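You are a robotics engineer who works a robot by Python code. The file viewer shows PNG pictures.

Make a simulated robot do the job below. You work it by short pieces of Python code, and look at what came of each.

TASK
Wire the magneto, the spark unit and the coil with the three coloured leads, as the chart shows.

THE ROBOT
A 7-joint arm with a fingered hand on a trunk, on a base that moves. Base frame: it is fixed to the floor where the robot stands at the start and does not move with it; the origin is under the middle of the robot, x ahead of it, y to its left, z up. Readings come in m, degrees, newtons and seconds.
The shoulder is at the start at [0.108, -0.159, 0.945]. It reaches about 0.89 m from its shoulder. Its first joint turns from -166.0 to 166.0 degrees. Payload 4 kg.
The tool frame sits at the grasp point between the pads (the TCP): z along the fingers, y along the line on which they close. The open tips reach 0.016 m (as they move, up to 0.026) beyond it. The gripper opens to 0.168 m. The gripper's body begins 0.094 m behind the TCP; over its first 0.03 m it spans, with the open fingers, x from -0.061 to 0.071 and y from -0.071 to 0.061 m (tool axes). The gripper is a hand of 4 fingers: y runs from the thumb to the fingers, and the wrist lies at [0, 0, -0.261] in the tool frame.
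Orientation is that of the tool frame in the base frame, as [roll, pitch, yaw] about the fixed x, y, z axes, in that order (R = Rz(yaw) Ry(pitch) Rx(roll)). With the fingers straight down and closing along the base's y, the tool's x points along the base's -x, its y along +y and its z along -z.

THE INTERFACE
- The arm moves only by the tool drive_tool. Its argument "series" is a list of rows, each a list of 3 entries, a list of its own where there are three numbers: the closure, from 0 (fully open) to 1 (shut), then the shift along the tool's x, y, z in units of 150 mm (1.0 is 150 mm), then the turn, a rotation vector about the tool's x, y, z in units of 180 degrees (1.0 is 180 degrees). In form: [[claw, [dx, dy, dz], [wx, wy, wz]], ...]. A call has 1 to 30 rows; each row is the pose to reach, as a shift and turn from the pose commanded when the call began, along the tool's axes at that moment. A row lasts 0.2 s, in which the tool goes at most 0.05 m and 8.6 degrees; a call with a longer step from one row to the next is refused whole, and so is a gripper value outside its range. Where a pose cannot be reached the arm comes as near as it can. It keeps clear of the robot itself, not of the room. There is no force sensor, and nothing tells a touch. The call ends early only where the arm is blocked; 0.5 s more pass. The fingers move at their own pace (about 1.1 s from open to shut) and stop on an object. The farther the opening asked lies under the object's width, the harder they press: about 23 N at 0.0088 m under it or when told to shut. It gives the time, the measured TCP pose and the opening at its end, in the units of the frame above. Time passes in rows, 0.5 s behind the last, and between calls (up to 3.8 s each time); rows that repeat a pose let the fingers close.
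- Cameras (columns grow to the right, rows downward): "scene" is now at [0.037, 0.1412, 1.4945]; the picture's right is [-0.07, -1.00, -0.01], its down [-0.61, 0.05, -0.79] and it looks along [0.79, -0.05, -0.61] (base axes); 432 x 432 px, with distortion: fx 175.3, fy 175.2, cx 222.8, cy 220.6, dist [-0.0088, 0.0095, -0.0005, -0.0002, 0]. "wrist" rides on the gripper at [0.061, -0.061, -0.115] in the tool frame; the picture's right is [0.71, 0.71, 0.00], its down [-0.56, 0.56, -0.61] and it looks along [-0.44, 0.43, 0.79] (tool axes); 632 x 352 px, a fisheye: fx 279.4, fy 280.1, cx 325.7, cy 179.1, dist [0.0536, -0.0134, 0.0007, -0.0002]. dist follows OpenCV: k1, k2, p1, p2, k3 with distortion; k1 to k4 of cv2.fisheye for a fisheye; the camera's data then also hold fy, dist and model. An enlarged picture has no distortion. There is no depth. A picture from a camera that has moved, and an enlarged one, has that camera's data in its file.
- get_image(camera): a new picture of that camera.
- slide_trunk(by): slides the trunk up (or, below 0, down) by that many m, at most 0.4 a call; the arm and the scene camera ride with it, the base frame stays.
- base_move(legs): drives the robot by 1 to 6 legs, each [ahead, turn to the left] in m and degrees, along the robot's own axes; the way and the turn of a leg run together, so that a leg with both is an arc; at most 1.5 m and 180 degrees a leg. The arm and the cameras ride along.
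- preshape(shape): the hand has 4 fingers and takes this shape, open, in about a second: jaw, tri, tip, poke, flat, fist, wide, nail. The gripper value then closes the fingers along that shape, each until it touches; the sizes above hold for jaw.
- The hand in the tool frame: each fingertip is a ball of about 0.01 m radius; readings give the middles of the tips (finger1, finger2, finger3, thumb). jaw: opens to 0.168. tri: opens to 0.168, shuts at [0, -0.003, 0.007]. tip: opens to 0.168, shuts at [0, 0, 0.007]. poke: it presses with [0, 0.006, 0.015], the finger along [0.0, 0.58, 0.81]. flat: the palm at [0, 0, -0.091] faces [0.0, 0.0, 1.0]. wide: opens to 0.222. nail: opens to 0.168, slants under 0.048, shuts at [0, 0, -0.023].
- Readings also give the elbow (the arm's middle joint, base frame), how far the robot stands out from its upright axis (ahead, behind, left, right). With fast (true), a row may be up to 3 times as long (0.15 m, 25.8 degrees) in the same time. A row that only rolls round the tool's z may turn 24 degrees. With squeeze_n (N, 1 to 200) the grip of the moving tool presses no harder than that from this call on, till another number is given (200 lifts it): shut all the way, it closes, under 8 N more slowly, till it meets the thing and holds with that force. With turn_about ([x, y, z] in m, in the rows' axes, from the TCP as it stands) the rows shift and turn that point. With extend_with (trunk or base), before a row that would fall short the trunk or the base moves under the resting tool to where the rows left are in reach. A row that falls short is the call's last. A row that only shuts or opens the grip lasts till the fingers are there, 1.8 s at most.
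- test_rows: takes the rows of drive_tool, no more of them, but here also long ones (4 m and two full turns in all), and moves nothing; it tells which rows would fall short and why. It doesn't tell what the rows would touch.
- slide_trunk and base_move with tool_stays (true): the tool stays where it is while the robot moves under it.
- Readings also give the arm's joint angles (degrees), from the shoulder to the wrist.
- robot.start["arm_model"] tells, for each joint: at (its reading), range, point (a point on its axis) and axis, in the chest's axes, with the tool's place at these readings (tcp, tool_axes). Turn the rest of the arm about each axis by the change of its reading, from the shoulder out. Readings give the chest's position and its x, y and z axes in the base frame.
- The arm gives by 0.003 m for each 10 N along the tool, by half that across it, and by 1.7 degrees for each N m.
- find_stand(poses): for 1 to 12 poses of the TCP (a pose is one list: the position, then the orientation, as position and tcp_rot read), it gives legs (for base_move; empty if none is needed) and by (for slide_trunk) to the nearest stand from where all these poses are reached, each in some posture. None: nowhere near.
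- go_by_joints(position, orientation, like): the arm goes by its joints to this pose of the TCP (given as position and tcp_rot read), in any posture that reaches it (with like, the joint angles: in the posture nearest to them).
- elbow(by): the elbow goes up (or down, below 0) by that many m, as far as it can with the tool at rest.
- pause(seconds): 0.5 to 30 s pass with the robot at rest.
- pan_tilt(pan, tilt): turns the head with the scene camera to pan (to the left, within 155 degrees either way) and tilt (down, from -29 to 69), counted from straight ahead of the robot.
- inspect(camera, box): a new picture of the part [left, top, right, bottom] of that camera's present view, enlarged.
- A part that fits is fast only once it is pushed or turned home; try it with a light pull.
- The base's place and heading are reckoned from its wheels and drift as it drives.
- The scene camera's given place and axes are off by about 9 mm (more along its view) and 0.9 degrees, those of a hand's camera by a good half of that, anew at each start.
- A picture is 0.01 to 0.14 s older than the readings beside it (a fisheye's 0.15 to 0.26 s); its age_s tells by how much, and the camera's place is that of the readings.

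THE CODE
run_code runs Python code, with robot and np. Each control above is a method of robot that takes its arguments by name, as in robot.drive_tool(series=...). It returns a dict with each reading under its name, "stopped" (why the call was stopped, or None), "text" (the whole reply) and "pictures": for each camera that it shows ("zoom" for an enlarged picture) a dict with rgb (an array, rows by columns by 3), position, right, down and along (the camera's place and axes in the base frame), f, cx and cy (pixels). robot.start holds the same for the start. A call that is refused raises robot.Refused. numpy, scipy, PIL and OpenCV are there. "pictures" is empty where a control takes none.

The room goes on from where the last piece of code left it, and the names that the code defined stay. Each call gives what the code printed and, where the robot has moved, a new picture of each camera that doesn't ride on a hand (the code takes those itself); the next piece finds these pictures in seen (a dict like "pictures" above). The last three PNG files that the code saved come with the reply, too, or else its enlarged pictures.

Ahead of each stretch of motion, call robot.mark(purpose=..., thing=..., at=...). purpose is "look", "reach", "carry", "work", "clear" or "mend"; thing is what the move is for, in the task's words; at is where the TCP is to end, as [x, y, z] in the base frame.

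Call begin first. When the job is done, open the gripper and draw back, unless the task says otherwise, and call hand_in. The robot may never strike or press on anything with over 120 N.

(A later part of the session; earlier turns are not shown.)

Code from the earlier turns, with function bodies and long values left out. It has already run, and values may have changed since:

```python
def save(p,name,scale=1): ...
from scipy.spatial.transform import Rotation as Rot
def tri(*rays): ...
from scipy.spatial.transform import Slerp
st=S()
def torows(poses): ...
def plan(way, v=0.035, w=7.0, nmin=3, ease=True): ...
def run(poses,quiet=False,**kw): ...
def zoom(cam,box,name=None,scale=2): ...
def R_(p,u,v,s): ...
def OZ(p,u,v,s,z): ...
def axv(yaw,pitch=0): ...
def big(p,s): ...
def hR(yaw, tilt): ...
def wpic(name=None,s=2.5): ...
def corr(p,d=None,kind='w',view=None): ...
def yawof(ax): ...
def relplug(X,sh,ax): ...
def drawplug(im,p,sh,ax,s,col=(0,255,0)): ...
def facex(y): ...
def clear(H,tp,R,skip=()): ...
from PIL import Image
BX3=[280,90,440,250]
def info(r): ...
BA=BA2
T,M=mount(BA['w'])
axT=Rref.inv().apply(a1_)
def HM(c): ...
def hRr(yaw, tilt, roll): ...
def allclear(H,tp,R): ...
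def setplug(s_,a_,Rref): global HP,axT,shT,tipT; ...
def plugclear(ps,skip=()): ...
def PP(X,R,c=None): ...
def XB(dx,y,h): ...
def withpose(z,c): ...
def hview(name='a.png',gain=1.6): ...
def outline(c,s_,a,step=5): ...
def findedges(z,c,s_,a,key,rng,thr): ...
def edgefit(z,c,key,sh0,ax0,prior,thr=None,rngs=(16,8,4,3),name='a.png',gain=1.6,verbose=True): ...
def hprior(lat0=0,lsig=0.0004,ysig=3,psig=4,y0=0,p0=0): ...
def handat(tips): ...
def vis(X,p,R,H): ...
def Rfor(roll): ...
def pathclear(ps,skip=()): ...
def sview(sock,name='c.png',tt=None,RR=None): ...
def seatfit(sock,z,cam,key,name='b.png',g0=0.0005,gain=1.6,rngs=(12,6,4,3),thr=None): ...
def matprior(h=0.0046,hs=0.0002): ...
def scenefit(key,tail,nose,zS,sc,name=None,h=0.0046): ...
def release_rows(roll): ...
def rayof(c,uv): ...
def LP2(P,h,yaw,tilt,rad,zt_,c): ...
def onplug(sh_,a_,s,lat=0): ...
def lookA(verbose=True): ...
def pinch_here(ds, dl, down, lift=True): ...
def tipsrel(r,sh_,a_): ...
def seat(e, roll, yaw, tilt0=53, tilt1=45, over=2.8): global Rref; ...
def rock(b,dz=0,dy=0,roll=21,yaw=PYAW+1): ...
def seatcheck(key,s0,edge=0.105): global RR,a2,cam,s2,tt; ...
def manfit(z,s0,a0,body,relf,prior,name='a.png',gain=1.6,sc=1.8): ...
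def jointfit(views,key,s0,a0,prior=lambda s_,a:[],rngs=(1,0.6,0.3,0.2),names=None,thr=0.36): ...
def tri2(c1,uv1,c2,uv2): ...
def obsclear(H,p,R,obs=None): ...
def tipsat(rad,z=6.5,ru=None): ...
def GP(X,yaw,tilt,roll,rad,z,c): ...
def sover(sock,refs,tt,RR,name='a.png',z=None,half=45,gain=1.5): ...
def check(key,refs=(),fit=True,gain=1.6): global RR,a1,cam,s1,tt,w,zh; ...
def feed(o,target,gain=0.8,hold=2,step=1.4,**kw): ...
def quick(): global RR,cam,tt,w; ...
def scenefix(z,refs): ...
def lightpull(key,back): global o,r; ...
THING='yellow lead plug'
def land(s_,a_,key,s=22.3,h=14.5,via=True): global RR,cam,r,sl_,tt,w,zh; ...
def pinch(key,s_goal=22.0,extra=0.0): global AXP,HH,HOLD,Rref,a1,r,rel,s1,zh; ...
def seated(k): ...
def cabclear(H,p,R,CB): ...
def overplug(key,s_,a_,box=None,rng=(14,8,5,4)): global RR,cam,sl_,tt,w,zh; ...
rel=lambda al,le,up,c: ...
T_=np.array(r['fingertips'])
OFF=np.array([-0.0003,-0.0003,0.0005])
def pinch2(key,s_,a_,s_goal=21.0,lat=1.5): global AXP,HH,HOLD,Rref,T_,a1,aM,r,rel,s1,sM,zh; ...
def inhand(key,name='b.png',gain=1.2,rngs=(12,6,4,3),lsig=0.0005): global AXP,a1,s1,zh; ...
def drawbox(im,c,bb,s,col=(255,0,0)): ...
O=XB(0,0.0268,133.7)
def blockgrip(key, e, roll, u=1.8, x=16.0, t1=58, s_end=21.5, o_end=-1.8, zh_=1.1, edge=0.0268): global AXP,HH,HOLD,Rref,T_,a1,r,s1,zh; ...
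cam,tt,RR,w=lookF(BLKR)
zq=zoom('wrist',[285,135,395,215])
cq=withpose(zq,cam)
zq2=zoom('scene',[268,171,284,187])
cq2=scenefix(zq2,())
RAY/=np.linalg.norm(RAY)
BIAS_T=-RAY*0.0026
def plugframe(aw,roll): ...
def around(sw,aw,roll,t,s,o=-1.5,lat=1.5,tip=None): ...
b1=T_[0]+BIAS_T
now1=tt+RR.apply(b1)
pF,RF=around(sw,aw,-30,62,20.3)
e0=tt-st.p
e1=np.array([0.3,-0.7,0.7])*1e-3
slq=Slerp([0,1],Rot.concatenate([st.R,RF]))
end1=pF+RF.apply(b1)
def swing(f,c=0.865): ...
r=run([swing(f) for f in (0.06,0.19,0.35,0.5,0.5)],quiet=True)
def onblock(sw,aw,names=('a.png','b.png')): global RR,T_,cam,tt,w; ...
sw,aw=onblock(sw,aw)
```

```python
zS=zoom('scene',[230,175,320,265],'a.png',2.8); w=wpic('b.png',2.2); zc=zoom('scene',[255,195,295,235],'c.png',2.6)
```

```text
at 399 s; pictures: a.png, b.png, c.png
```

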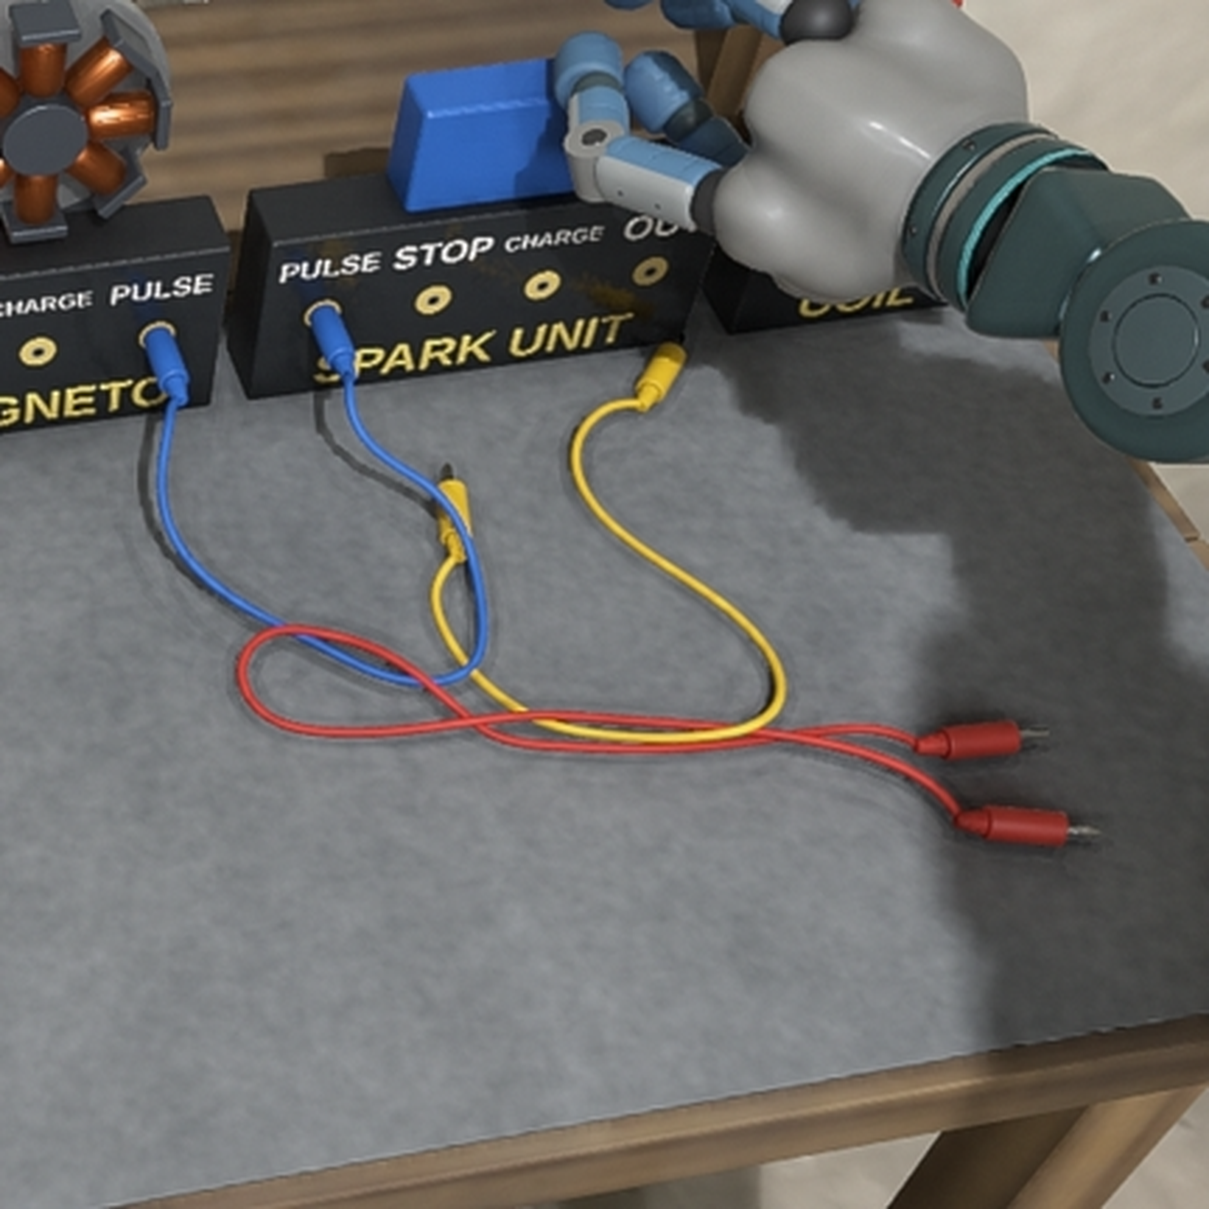

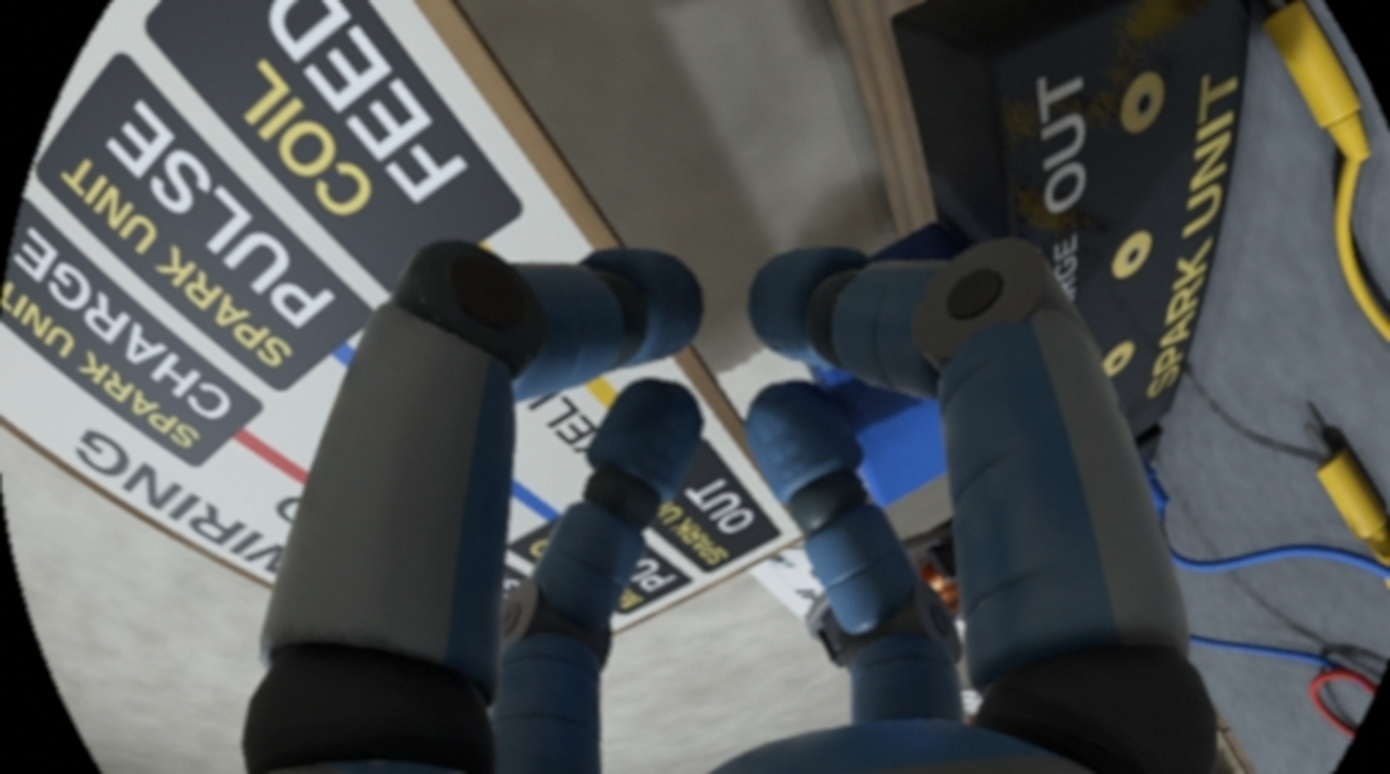

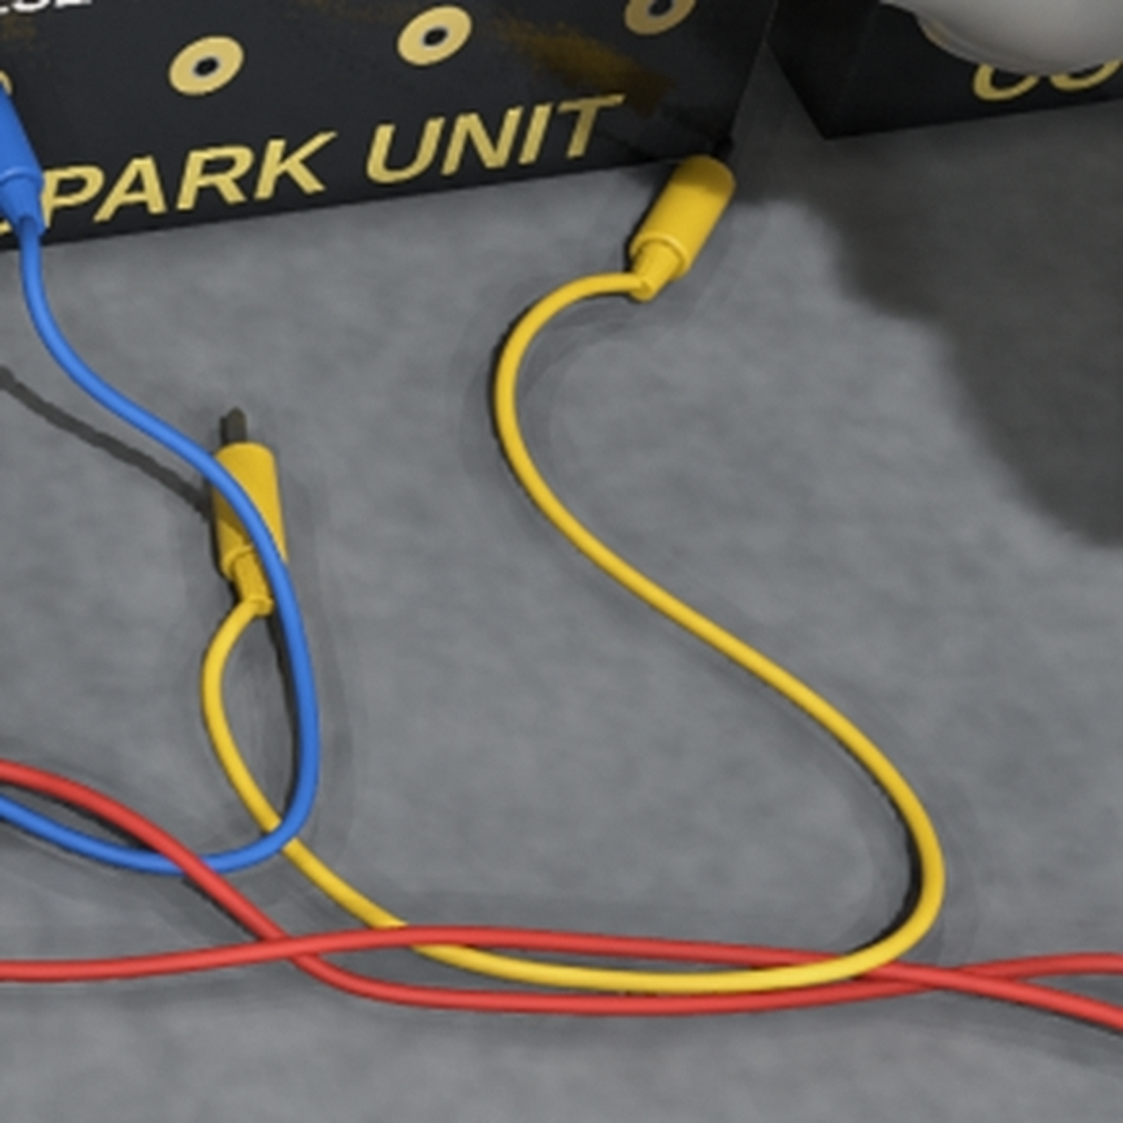

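```python
y2s,y2a,zy=scenefit('y',(642,297),(716,168),zc,2.6,name='a.png',h=0.006)
y1s,y1a,_z=scenefit('y',(258,610),(243,452),zc,2.6,name=None,h=0.006)
r1s,r1a,_z=scenefit('r',(917,745),(1018,736),zS,2.8,name='b.png',h=0.006)
r2s,r2a,_z=scenefit('r',(958,821),(1066,829),zS,2.8,name='c.png',h=0.006)
print('y2 shoulder from face',(facex(y2s[1])-y2s[0])*1e3)
for yw in (-60,-70,-80,-97):
    for tb in (45,55):
        p,R,_=LP2(onplug(r1s,r1a,20),10,yw,tb,22,6.5,0); t=robot.test_rows(series=torows([(p+[0,0,0.05],R,0.85),(p,R,0.85)]))['text']; print(yw,tb,t[:t.find('fingertips')][:330])
print([ (j['range']) for j in robot.start['arm_model']['joints']] if 'joints' in robot.start['arm_model'] else robot.start['arm_model'])
```

```text
sh [1045.4   -16.37  809.18] yaw,pitch [-43.5  -0.1] sd [0.21 0.16 0.2  0.23 0.23] n 36 rms 0.083 tip [1055.12  -25.6   809.16] s23 [1028.72   -0.53  809.2 ]
sh [991.19 100.27 809.19] yaw,pitch [-14.5  -0.2] sd [0.2  0.14 0.2  0.36 0.27] n 26 rms 0.122 tip [1004.16   96.92  809.14] s23 [968.92 106.04 809.27]
sh [834.82 -55.43 809.15] yaw,pitch [-94.4  -0.2] sd [0.14 0.17 0.2  0.31 0.29] n 50 rms 0.087 tip [833.8  -68.79 809.1 ] s23 [836.57 -32.49 809.22]
sh [794.27 -52.25 809.2 ] yaw,pitch [-108.1    0. ] sd [0.13 0.16 0.2  0.32 0.29] n 52 rms 0.111 tip [790.12 -64.99 809.21] s23 [801.41 -30.39 809.18]
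y2 shoulder from face 11.113533722240776
-60 45 every row is in reach

-60 55 every row is in reach

-70 45 every row is in reach

-70 55 every row is in reach

-80 45 every row is in reach

-80 55 every row is in reach

-97 45 every row is in reach

-97 55 every row is in reach

{'at': [71.89, -52.07, -21.68, 105.65, -4.36, 95.82, -105.47], 'range': [[-164.0, 164.0], [-135.0, 135.0], [-84.0, 118.0], [2.0, 147.0], [-84.0, 84.0], [-115.0, 115.0], [-172.0, 172.0]], 'point': [[0.0598, 0.0087, -0.1612], [0.1113, -0.1483, -0.0796], [0.1113, -0.1475, 0.0003], [0.0515, -0.1233, 0.257], [0.2458, -0.1928, 0.3157], [0.3176, -0.2125, 0.3238], [0.3177, -0.2138, 0.2538]], 'axis': [[0.0003, -0.0101, -0.9999], [0.0003, -0.0101, -0.9999], [0.3391, 0.9407, -0.0094], [0.3391, 0.9407, -0.0094], [0.0991, -0.0456, -0.994], [0.2669, 0.9636, -0.0176], [0.0014, -0.0187, -0.9998]], 'slides': [False, False, False, False, False, False, False], 'tcp': [0.318, -0.2174, 0.063], 'tool_axes': [[-1.0, 0.0002, -0.0014], [0.0002, 0.9998, -0.0187], [0.0014, -0.0187, -0.9998]]}
at 399 s; pictures: scene, a.png, b.png, c.png
```

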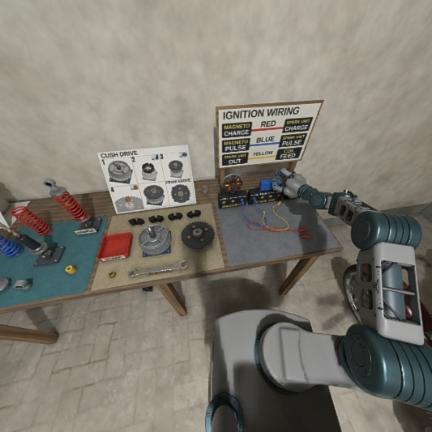

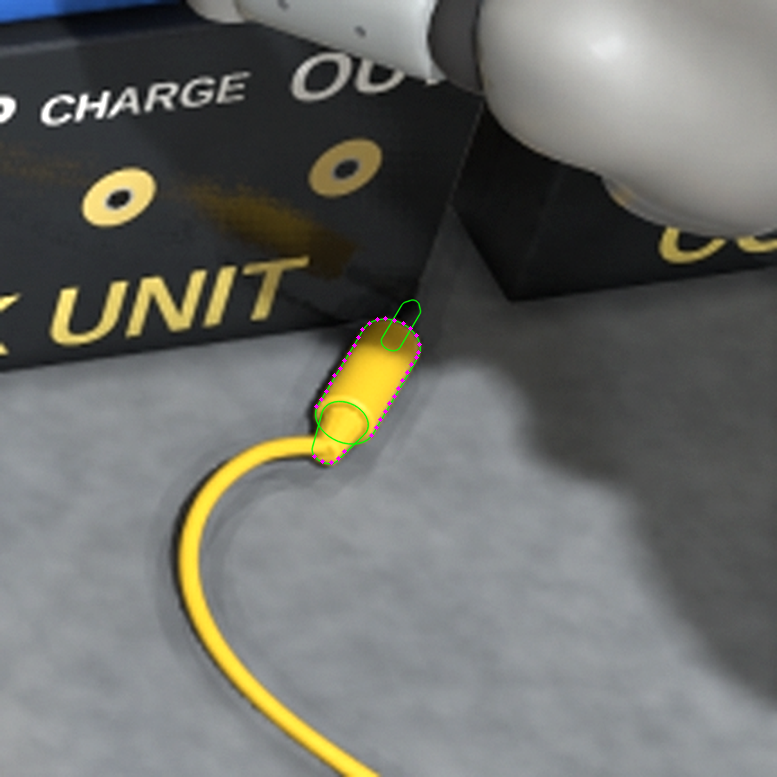

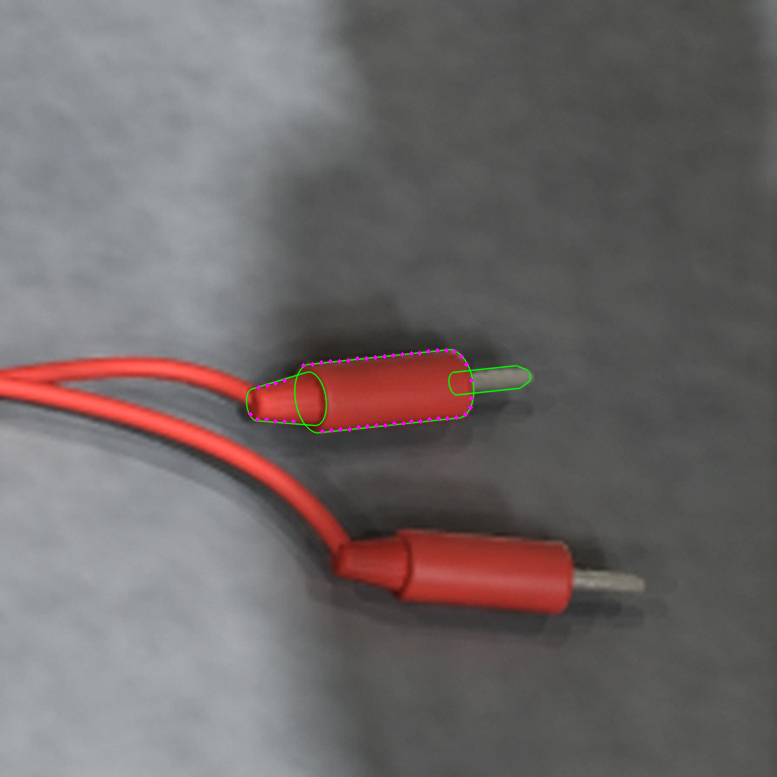

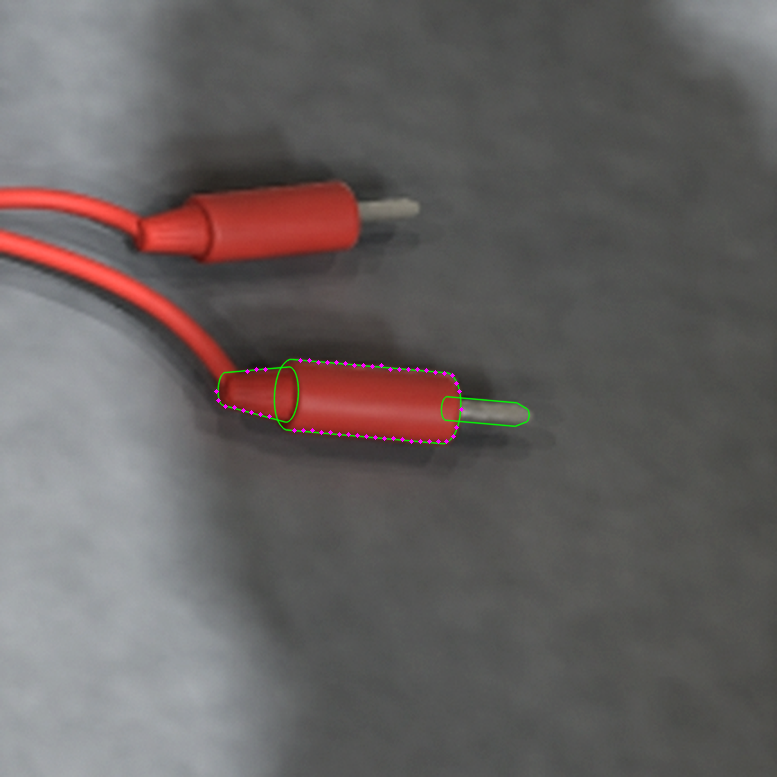

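```python
cam,tt,RR,w=lookA(); zq=zoom('wrist',[505,175,632,302],'a.png',1.8); cq=withpose(zq,cam)
```

```text
n 29 rings 3 y -0.016 0.113 shift [-0.78  0.68  0.3 ] sd [0.34 0.18 0.24] rot [ 0.16  0.04 -0.11] rms 0.46
true-cmd [ 0.47 -0.88  0.35] [ 0.37  0.04 -0.33]
at 399 s; pictures: a.png
```

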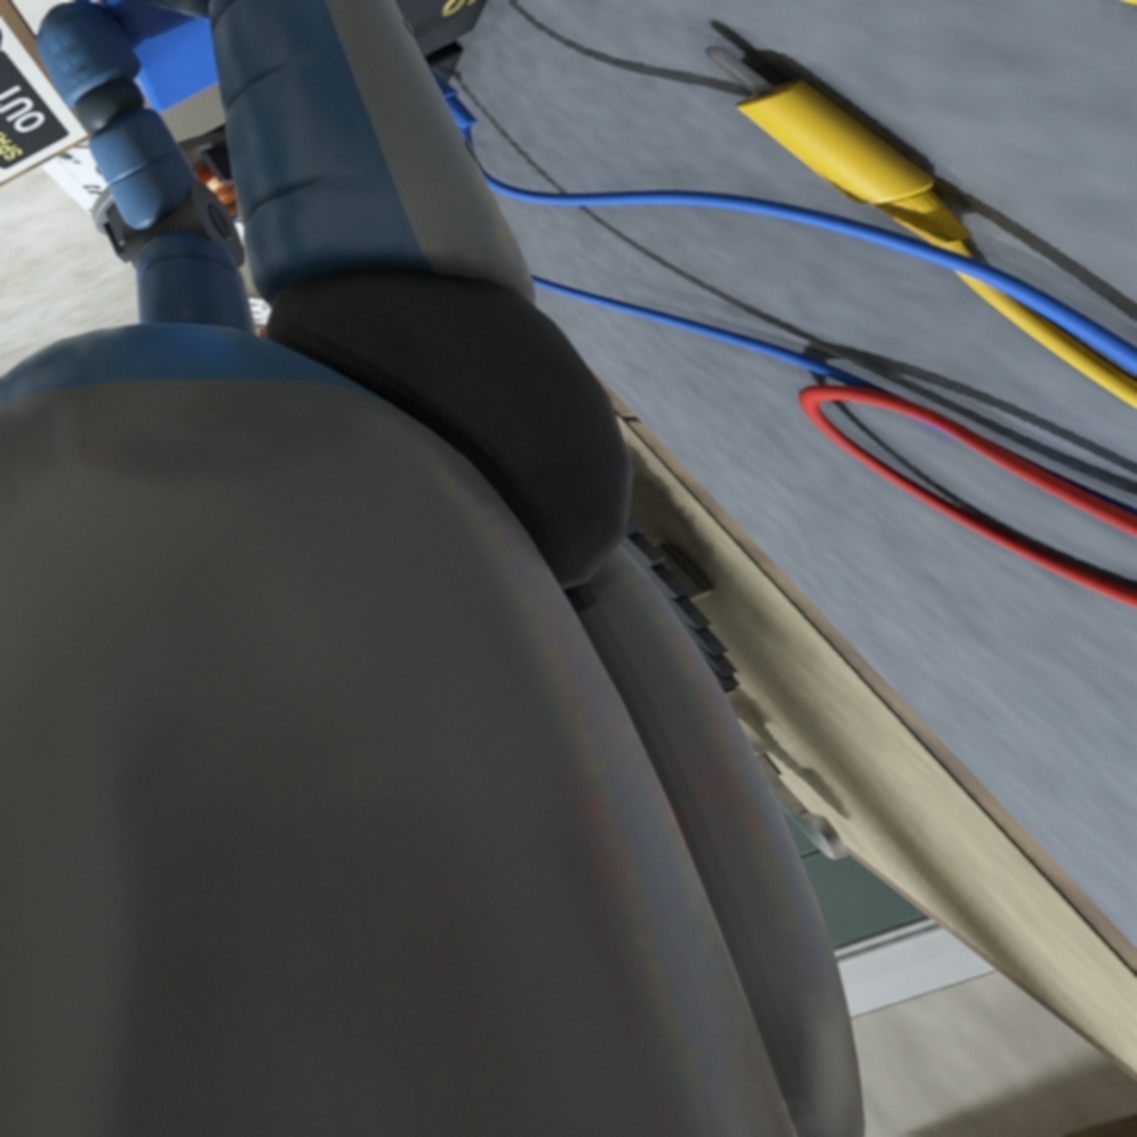

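```python
c_=corr(zc,kind='s',view='s8')
def dense(P,n=12): P=np.array(P,float); return np.vstack([np.linspace(P[i],P[i+1],n,endpoint=False) for i in range(len(P)-1)])
Wp=dense([(488,180),(510,193),(560,200),(620,198),(690,200),(770,210),(850,229),(930,254),(1000,283),(1070,320),(1135,365)])
BL=[]
for u,v in [(32,270),(45,320),(75,370),(125,410),(180,445),(225,485),(258,535),(282,590),(298,650),(308,710),(308,780),(295,825)]:
    c=[tri(R_(c_,u,v,2.6),R_(cq,a,b,1.8)) for a,b in Wp]; X,e=min(c,key=lambda q:q[1][0]); BL.append(X); print((X-[0,0,BA['zt']]).round(4),round(e[0]*1e3,1),relplug(X,y1s,y1a).round(0))
BL=np.array(BL)
CB=np.array([OZ(c_,u,v,2.6,BA['zt']+0.002) for u,v in [(625,284),(590,285),(545,303),(515,345),(503,400),(520,460),(560,520),(620,572),(700,630),(800,695),(870,760),(920,830),(935,890),(905,945),(820,975),(660,985),(480,965),(380,920),(290,845),(230,760),(210,680),(235,625)]]); print(CB[:,:2].round(3).tolist())
```

```text
[1.0069 0.1428 0.0503] 0.0 [-4. 45. 44.]
[0.9992 0.1422 0.0451] 0.2 [ 3. 43. 39.]
[0.9926 0.1376 0.0378] 0.2 [ 8. 36. 32.]
[0.9866 0.1289 0.0312] 0.0 [12. 27. 25.]
[0.9803 0.1199 0.0266] 0.2 [15. 16. 21.]
[0.9731 0.1129 0.0218] 0.0 [21.  8. 16.]
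[0.9642 0.1088 0.0168] 0.1 [28.  2. 11.]
[0.9543 0.107  0.0122] 0.0 [37. -3.  6.]
[0.9426 0.1076 0.0087] 0.1 [49. -5.  3.]
[0.933  0.1101 0.006 ] 1.9 [59. -5.  0.]
[ 0.9277  0.1142 -0.0004] 6.9 [65. -2. -6.]
[ 0.9246  0.1186 -0.0053] 9.4 [ 69.   1. -11.]
[[1.025, 0.008], [1.026, 0.015], [1.023, 0.026], [1.013, 0.036], [1.0, 0.044], [0.984, 0.046], [0.968, 0.045], [0.954, 0.039], [0.937, 0.03], [0.919, 0.019], [0.902, 0.013], [0.885, 0.011], [0.872, 0.015], [0.862, 0.025], [0.859, 0.042], [0.862, 0.07], [0.873, 0.099], [0.886, 0.113], [0.905, 0.122], [0.926, 0.126], [0.944, 0.123], [0.956, 0.114]]
at 399 s; pictures: none, as the robot has not moved
```

```python
TV=np.array([[15.0,0,6.0],[0,15.0,6.0],[-14.8,0,5.8],[0,-15.3,5.8]])*1e-3; HV=handat(TV+BIAS_T)
def vpose(P,h,yaw,tilt,c=0.925,tips=TV,roll=0):
    # true middle of the lower pair at height h above the mat, over P
    R=hRr(yaw,tilt,roll); return (np.r_[P[:2],BA['zt']+h*1e-3]-OFF-R.apply(tips[:2].mean(0)+BIAS_T),R,c)
OFF=np.array([-0.0004,-0.0005,0.0005])
for yw in (-43,-37,-32):
    for tb in (56,60):
        p,R,_=vpose(onplug(y2s,y2a,23.5),15.5,yw,tb); print(yw,tb,allclear(HV,p+OFF,R),cabclear(HV,p+OFF,R,CB),cabclear(HV,p+OFF,R,BL[:10]))
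YW=-37; TB=59; HOLD=HV
hov=vpose(onplug(y2s,y2a,24.5),22,YW,TB); X0=st.p.copy()
way=[(X0+[-0.020,-0.001,0.007],st.R,0.87),(np.r_[hov[0][:2]+[-0.014,0.002],BA['zt']+0.100],hRr(-18,63,-14),0.925),(hov[0]+[-0.005,0.001,0.022],hRr(-34,59.5,-2),0.925),hov]
ps=plan(way,v=0.016,w=6.5); print(len(ps),[clear(HV if c>0.9 else handat(T_+BIAS_T),p,R) for p,R,c in ps]); print(robot.test_rows(series=torows(ps))['text'][:30]); print([cabclear(HV,p,R,BL[:10]) for p,R,c in ps[-5:]])
```

```text
-43 56 {'table': np.float64(4.3), 'sp': np.float64(-1.2), 'blue': np.float64(5.1)} 4.0 26.1
-43 60 {'table': np.float64(2.3), 'sp': np.float64(2.2), 'blue': np.float64(8.6)} 2.8 19.6
-37 56 {'table': np.float64(4.3), 'sp': np.float64(2.3), 'blue': np.float64(9.0)} 3.1 27.8
-37 60 {'table': np.float64(2.3), 'sp': np.float64(3.3), 'blue': np.float64(12.8)} 1.9 22.8
-32 56 {'table': np.float64(4.3), 'sp': np.float64(2.6), 'blue': np.float64(12.4)} 2.6 30.9
-32 60 {'table': np.float64(2.3), 'sp': np.float64(3.6), 'blue': np.float64(16.4)} 1.5 26.5
13 [(np.float64(-1.0), 'blue'), (np.float64(4.5), 'blue'), (np.float64(13.9), 'blue'), (np.float64(20.7), 'blue'), (np.float64(21.9), 'blue'), (np.float64(27.2), 'blue'), (np.float64(28.7), 'sp'), (np.float64(21.6), 'sp'), (np.float64(15.2), 'sp'), (np.float64(10.9), 'sp'), (np.float64(7.3), 'sp'), (np.float64(4.6), 'sp'), (np.float64(3.4), 'sp')]
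every row is in reach
fingerti
[57.5, 47.7, 37.5, 30.3, 26.9]
at 399 s; pictures: scene
```

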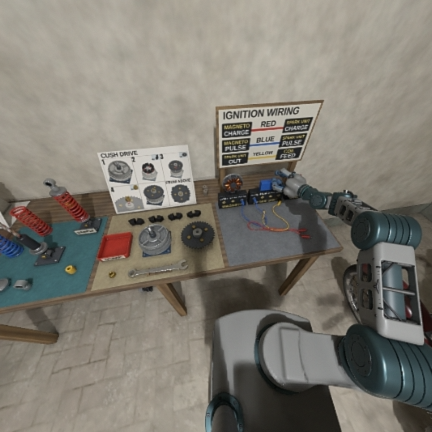

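```python
YW=-35; TB=57
hov=vpose(onplug(y2s,y2a,24.5),22,YW,TB); X0=st.p.copy()
way=[(X0+[-0.020,-0.002,0.008],st.R,0.865),(np.r_[hov[0][:2]+[-0.014,0.002],BA['zt']+0.100],hRr(-17,62,-14),0.925),(hov[0]+[-0.005,0.001,0.022],hRr(-32,57.5,-2),0.925),hov]
ps=plan(way,v=0.016,w=6.5); ps=[(p,R,0.865 if i<2 else 0.925) for i,(p,R,c) in enumerate(ps)]
robot.mark(purpose='mend',thing=THING+', to slide it clear of the box',at=list(vpose(onplug(y2s,y2a,23.5),15.5,YW,TB)[0]))
r=run(ps+[ps[-1]]*2,quiet=True,squeeze_n=6); info(r)
cam,tt,RR,w=lookA(); T_=np.array(r['fingertips']); print('true mid',relplug(tt+RR.apply(T_[:2].mean(0)+BIAS_T),y2s,y2a).round(1),allclear(handat(T_+BIAS_T),tt,RR))
zh=zoom('wrist',BX3); im=np.clip(big(zh,1.8)*1.5,0,255).astype(np.uint8); drawplug(im,withpose(zh,cam),y2s,y2a,1.8); Image.fromarray(im).save('a.png')
```

```text
402.4 err [-0.2  0.2 -1.1] rot [ 0.   0.2 -0. ] w 0.012 h [18.1 18.3 37.1 36.6] [[16.5, -0.5, 6.7], [0.0, 16.4, 5.9], [-16.0, -0.3, 6.9], [0.5, -16.0, 6.9]]
n 31 rings 3 y -0.115 0.113 shift [ 1.   -0.35 -0.26] sd [0.12 0.26 0.28] rot [ 0.1   0.02 -0.  ] rms 0.51
true-cmd [ 0.37  0.44 -0.41] [0.14 0.15 0.02]
true mid [24.8  1.  14.2] {'table': np.float64(8.6), 'sp': np.float64(1.0), 'blue': np.float64(11.0)}
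at 402 s; pictures: scene, a.png
```

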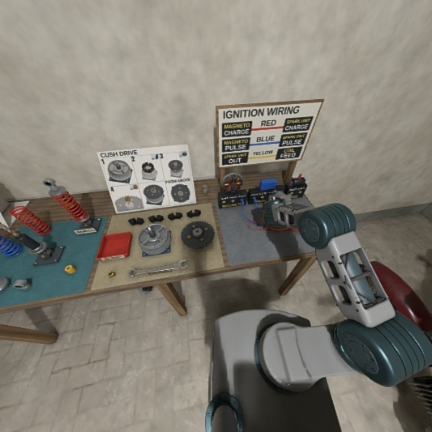

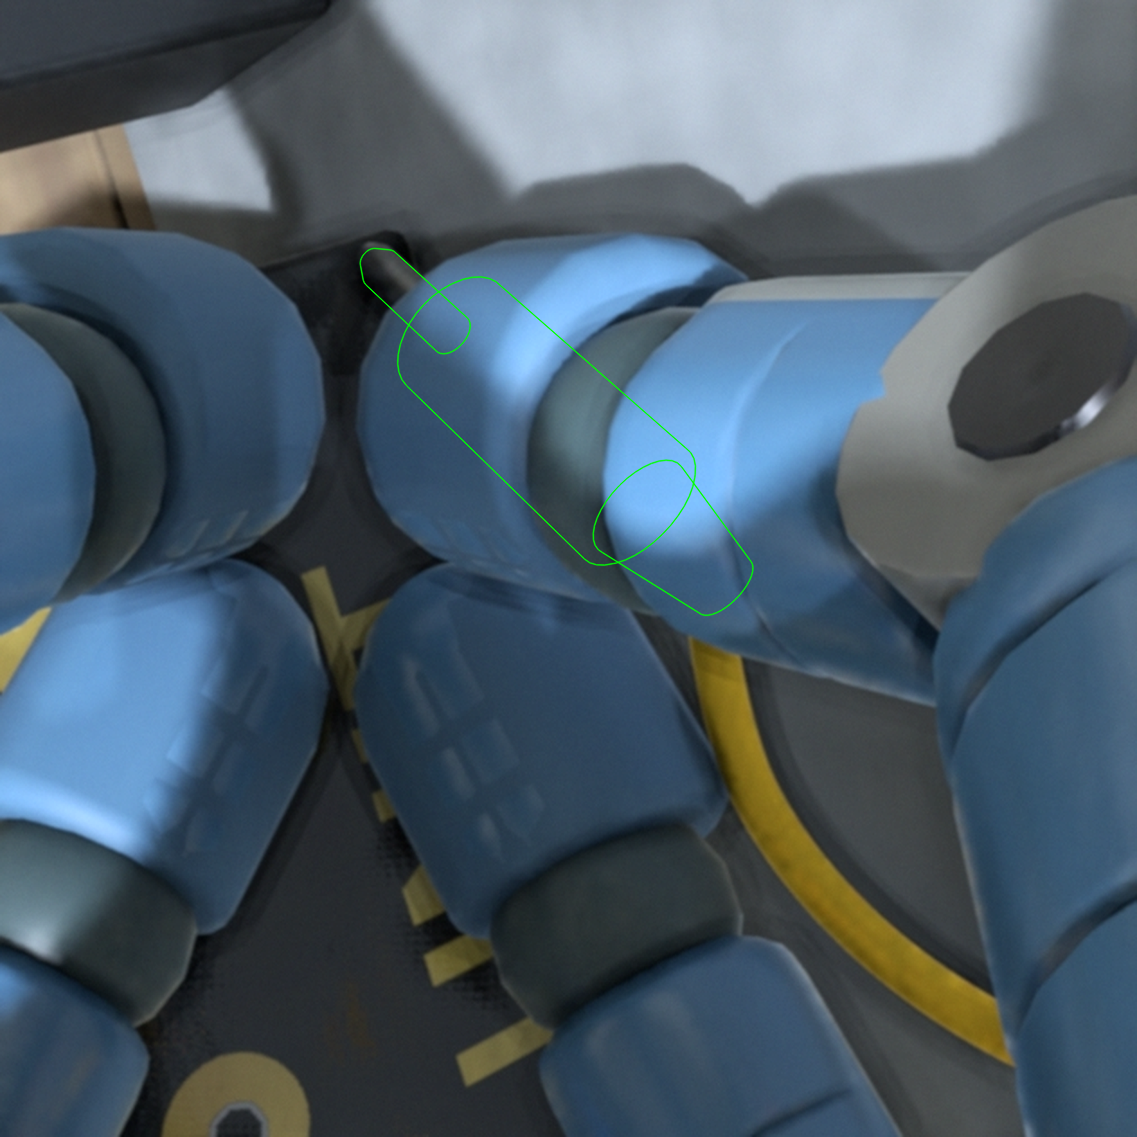

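```python
p0=st.p.copy(); R0=st.R; piv=T_[:2].mean(0)+BIAS_T; X0=p0+R0.apply(piv); Lp=np.cross([0,0,1],y2a)
def dr(d,dz,yaw,c=0.925,tb=TB,tip=piv): R=hR(yaw,tb); return (X0+y2a*0.0012-Lp*0.001+np.array([d[0],d[1],dz])*1e-3-R.apply(tip),R,c)
rows=[dr((0,0),-2.5,YW),dr((0,0),-5.8,YW),dr((0,0),-7.8,YW),dr((-1.5,0.2),-8.2,YW),dr((-6,0.7),-8.2,YW+2),dr((-12,1.2),-8.2,YW+5),dr((-18,1.6),-8.2,YW+8),dr((-21.5,2),-8.2,YW+10),dr((-22,2),-7,YW+10),dr((-22,2),-3,YW+10)]
TO_=np.array([11.6,11.6,6.5])*1e-3+BIAS_T
rows+=[dr((-22,2),-1.5,YW+5,0.835,54,TO_),dr((-22,2),-3,YW+3,0.835,53,TO_),dr((-22,2),-3,YW+3,0.835,53,TO_)]
robot.mark(purpose='mend',thing=THING+', sliding it clear of the box',at=list(rows[-1][0]))
r=run(rows[:10],quiet=True); info(r)
r=run(rows[10:],quiet=True,squeeze_n=200); info(r)
cam,tt,RR,w=lookA(); zh=zoom('wrist',BX3); sg_=y2s+[-0.021,0.003,0]; im=np.clip(big(zh,1.8)*1.5,0,255).astype(np.uint8); drawplug(im,withpose(zh,cam),sg_,axv(-35,0),1.8); Image.fromarray(im).save('a.png'); save(w,'b.png',2)
```

```text
404.8 err [-0.8 -0.8 -1.4] rot [-0.1  0.3 -0.3] w 0.0119 h [14.8 14.2 33.7 33.3] [[16.5, -0.5, 6.7], [0.0, 16.8, 6.8], [-16.0, -0.3, 6.9], [0.5, -16.0, 6.9]]
405.7 err [-1.1 -0.1 -2.2] rot [ 0.1 -0.3 -0.1] w 0.0258 h [13.8 13.4 39.8 39.4] [[22.5, 0.4, 7.0], [0.1, 23.2, 7.4], [-23.3, 0.7, 6.8], [0.7, -23.1, 7.1]]
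n 54 rings 3 y -0.127 0.117 shift [ 0.27 -0.09  1.22] sd [0.12 0.22 0.25] rot [ 0.13 -0.06  0.32] rms 0.7
true-cmd [-0.11 -0.24 -0.19] [ 0.23 -0.29  0.23]
at 406 s; pictures: scene, a.png, b.png
```

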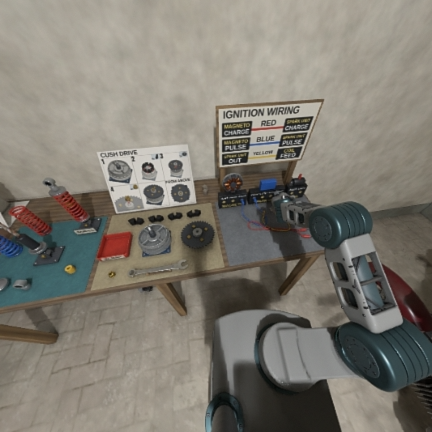

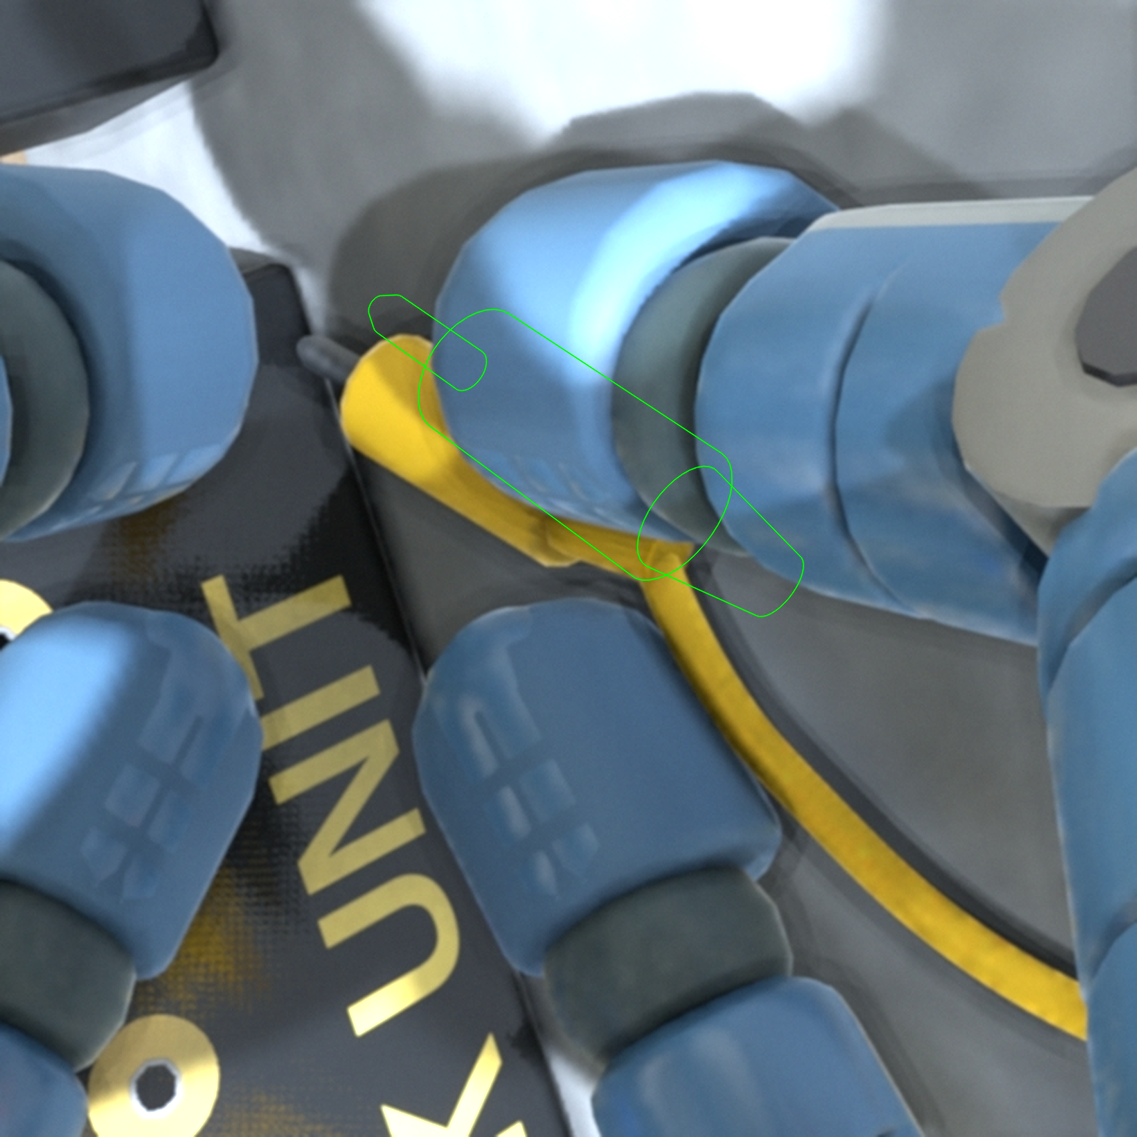

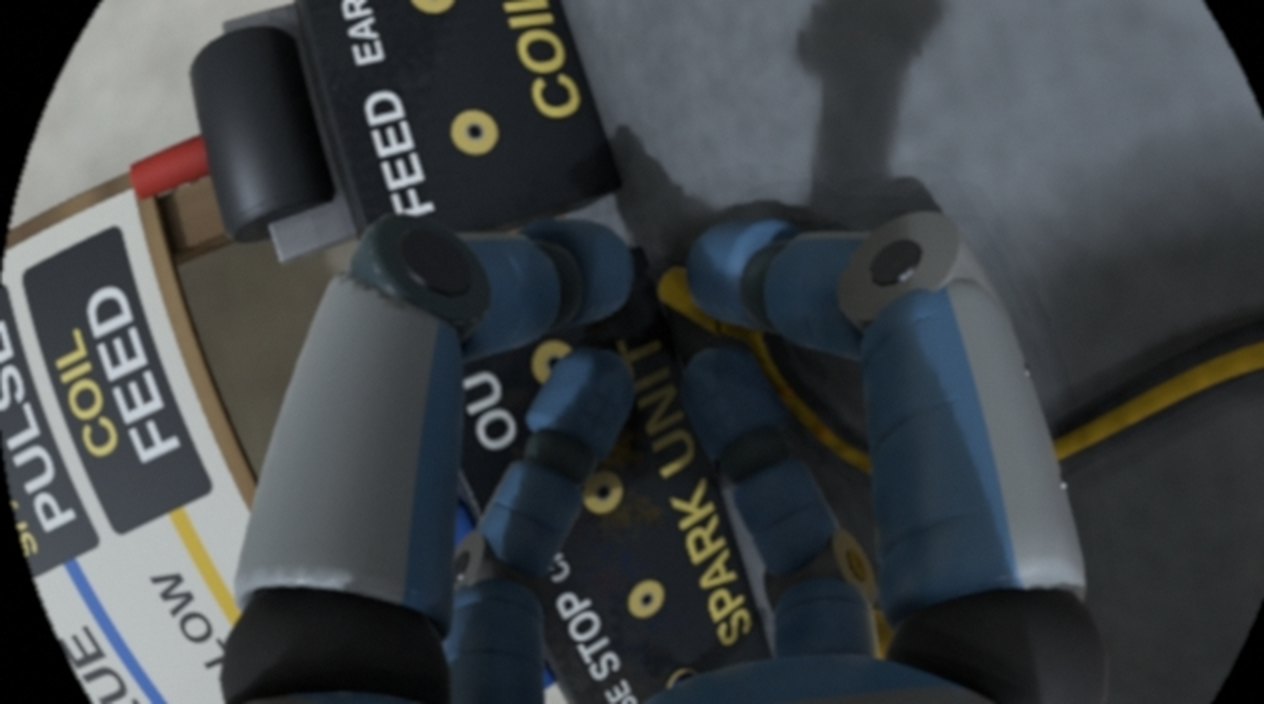

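```python
cq=withpose(zh,cam); A_=OZ(cq,388,385,1.8,BA['zt']+0.0059); B_=OZ(cq,672,540,1.8,BA['zt']+0.0059); a_=(A_-B_)/np.linalg.norm(A_-B_)
y2s,y2a=overplug('y',A_,a_,rng=(24,12,6,4)); print((facex(y2s[1])-y2s[0])*1e3)
for yw in (yawof(y2a),yawof(y2a)+3):
  for tb in (52,55):
    p,R,_=LP2(onplug(y2s,y2a,21),9.3,yw,tb,23,6.7,0); print(round(yw),tb,allclear(handat(tipsat(23)+BIAS_T),p+OFF,R))
```

```text
n 54 rings 3 y -0.127 0.117 shift [ 0.26 -0.03  1.26] sd [0.12 0.22 0.25] rot [ 0.13 -0.05  0.3 ] rms 0.68
true-cmd [-0.12 -0.21 -0.18] [ 0.23 -0.27  0.22]
sh [1037.65  -12.69  809.22] yaw,pitch [-28.6   0.1] sd [0.31 0.07 0.18 0.29 0.26] n 57 rms 0.054 tip [1049.41  -19.11  809.25] s23 [1017.46   -1.66  809.16]
mid (s,left,up) [32.3 -1.3  9.6] ball h [np.float64(15.7), np.float64(15.5)] hand yaw -32.2 {'table': np.float64(5.0), 'sp': np.float64(12.9)}
18.942564246032802
-29 52 {'table': np.float64(-0.3), 'sp': np.float64(4.0), 'blue': np.float64(15.5)}
-29 55 {'table': np.float64(-0.4), 'sp': np.float64(5.3), 'blue': np.float64(19.0)}
-26 52 {'table': np.float64(-0.3), 'sp': np.float64(4.4), 'blue': np.float64(17.5)}
-26 55 {'table': np.float64(-0.4), 'sp': np.float64(5.6)}
at 406 s; pictures: a.png, b.png
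```

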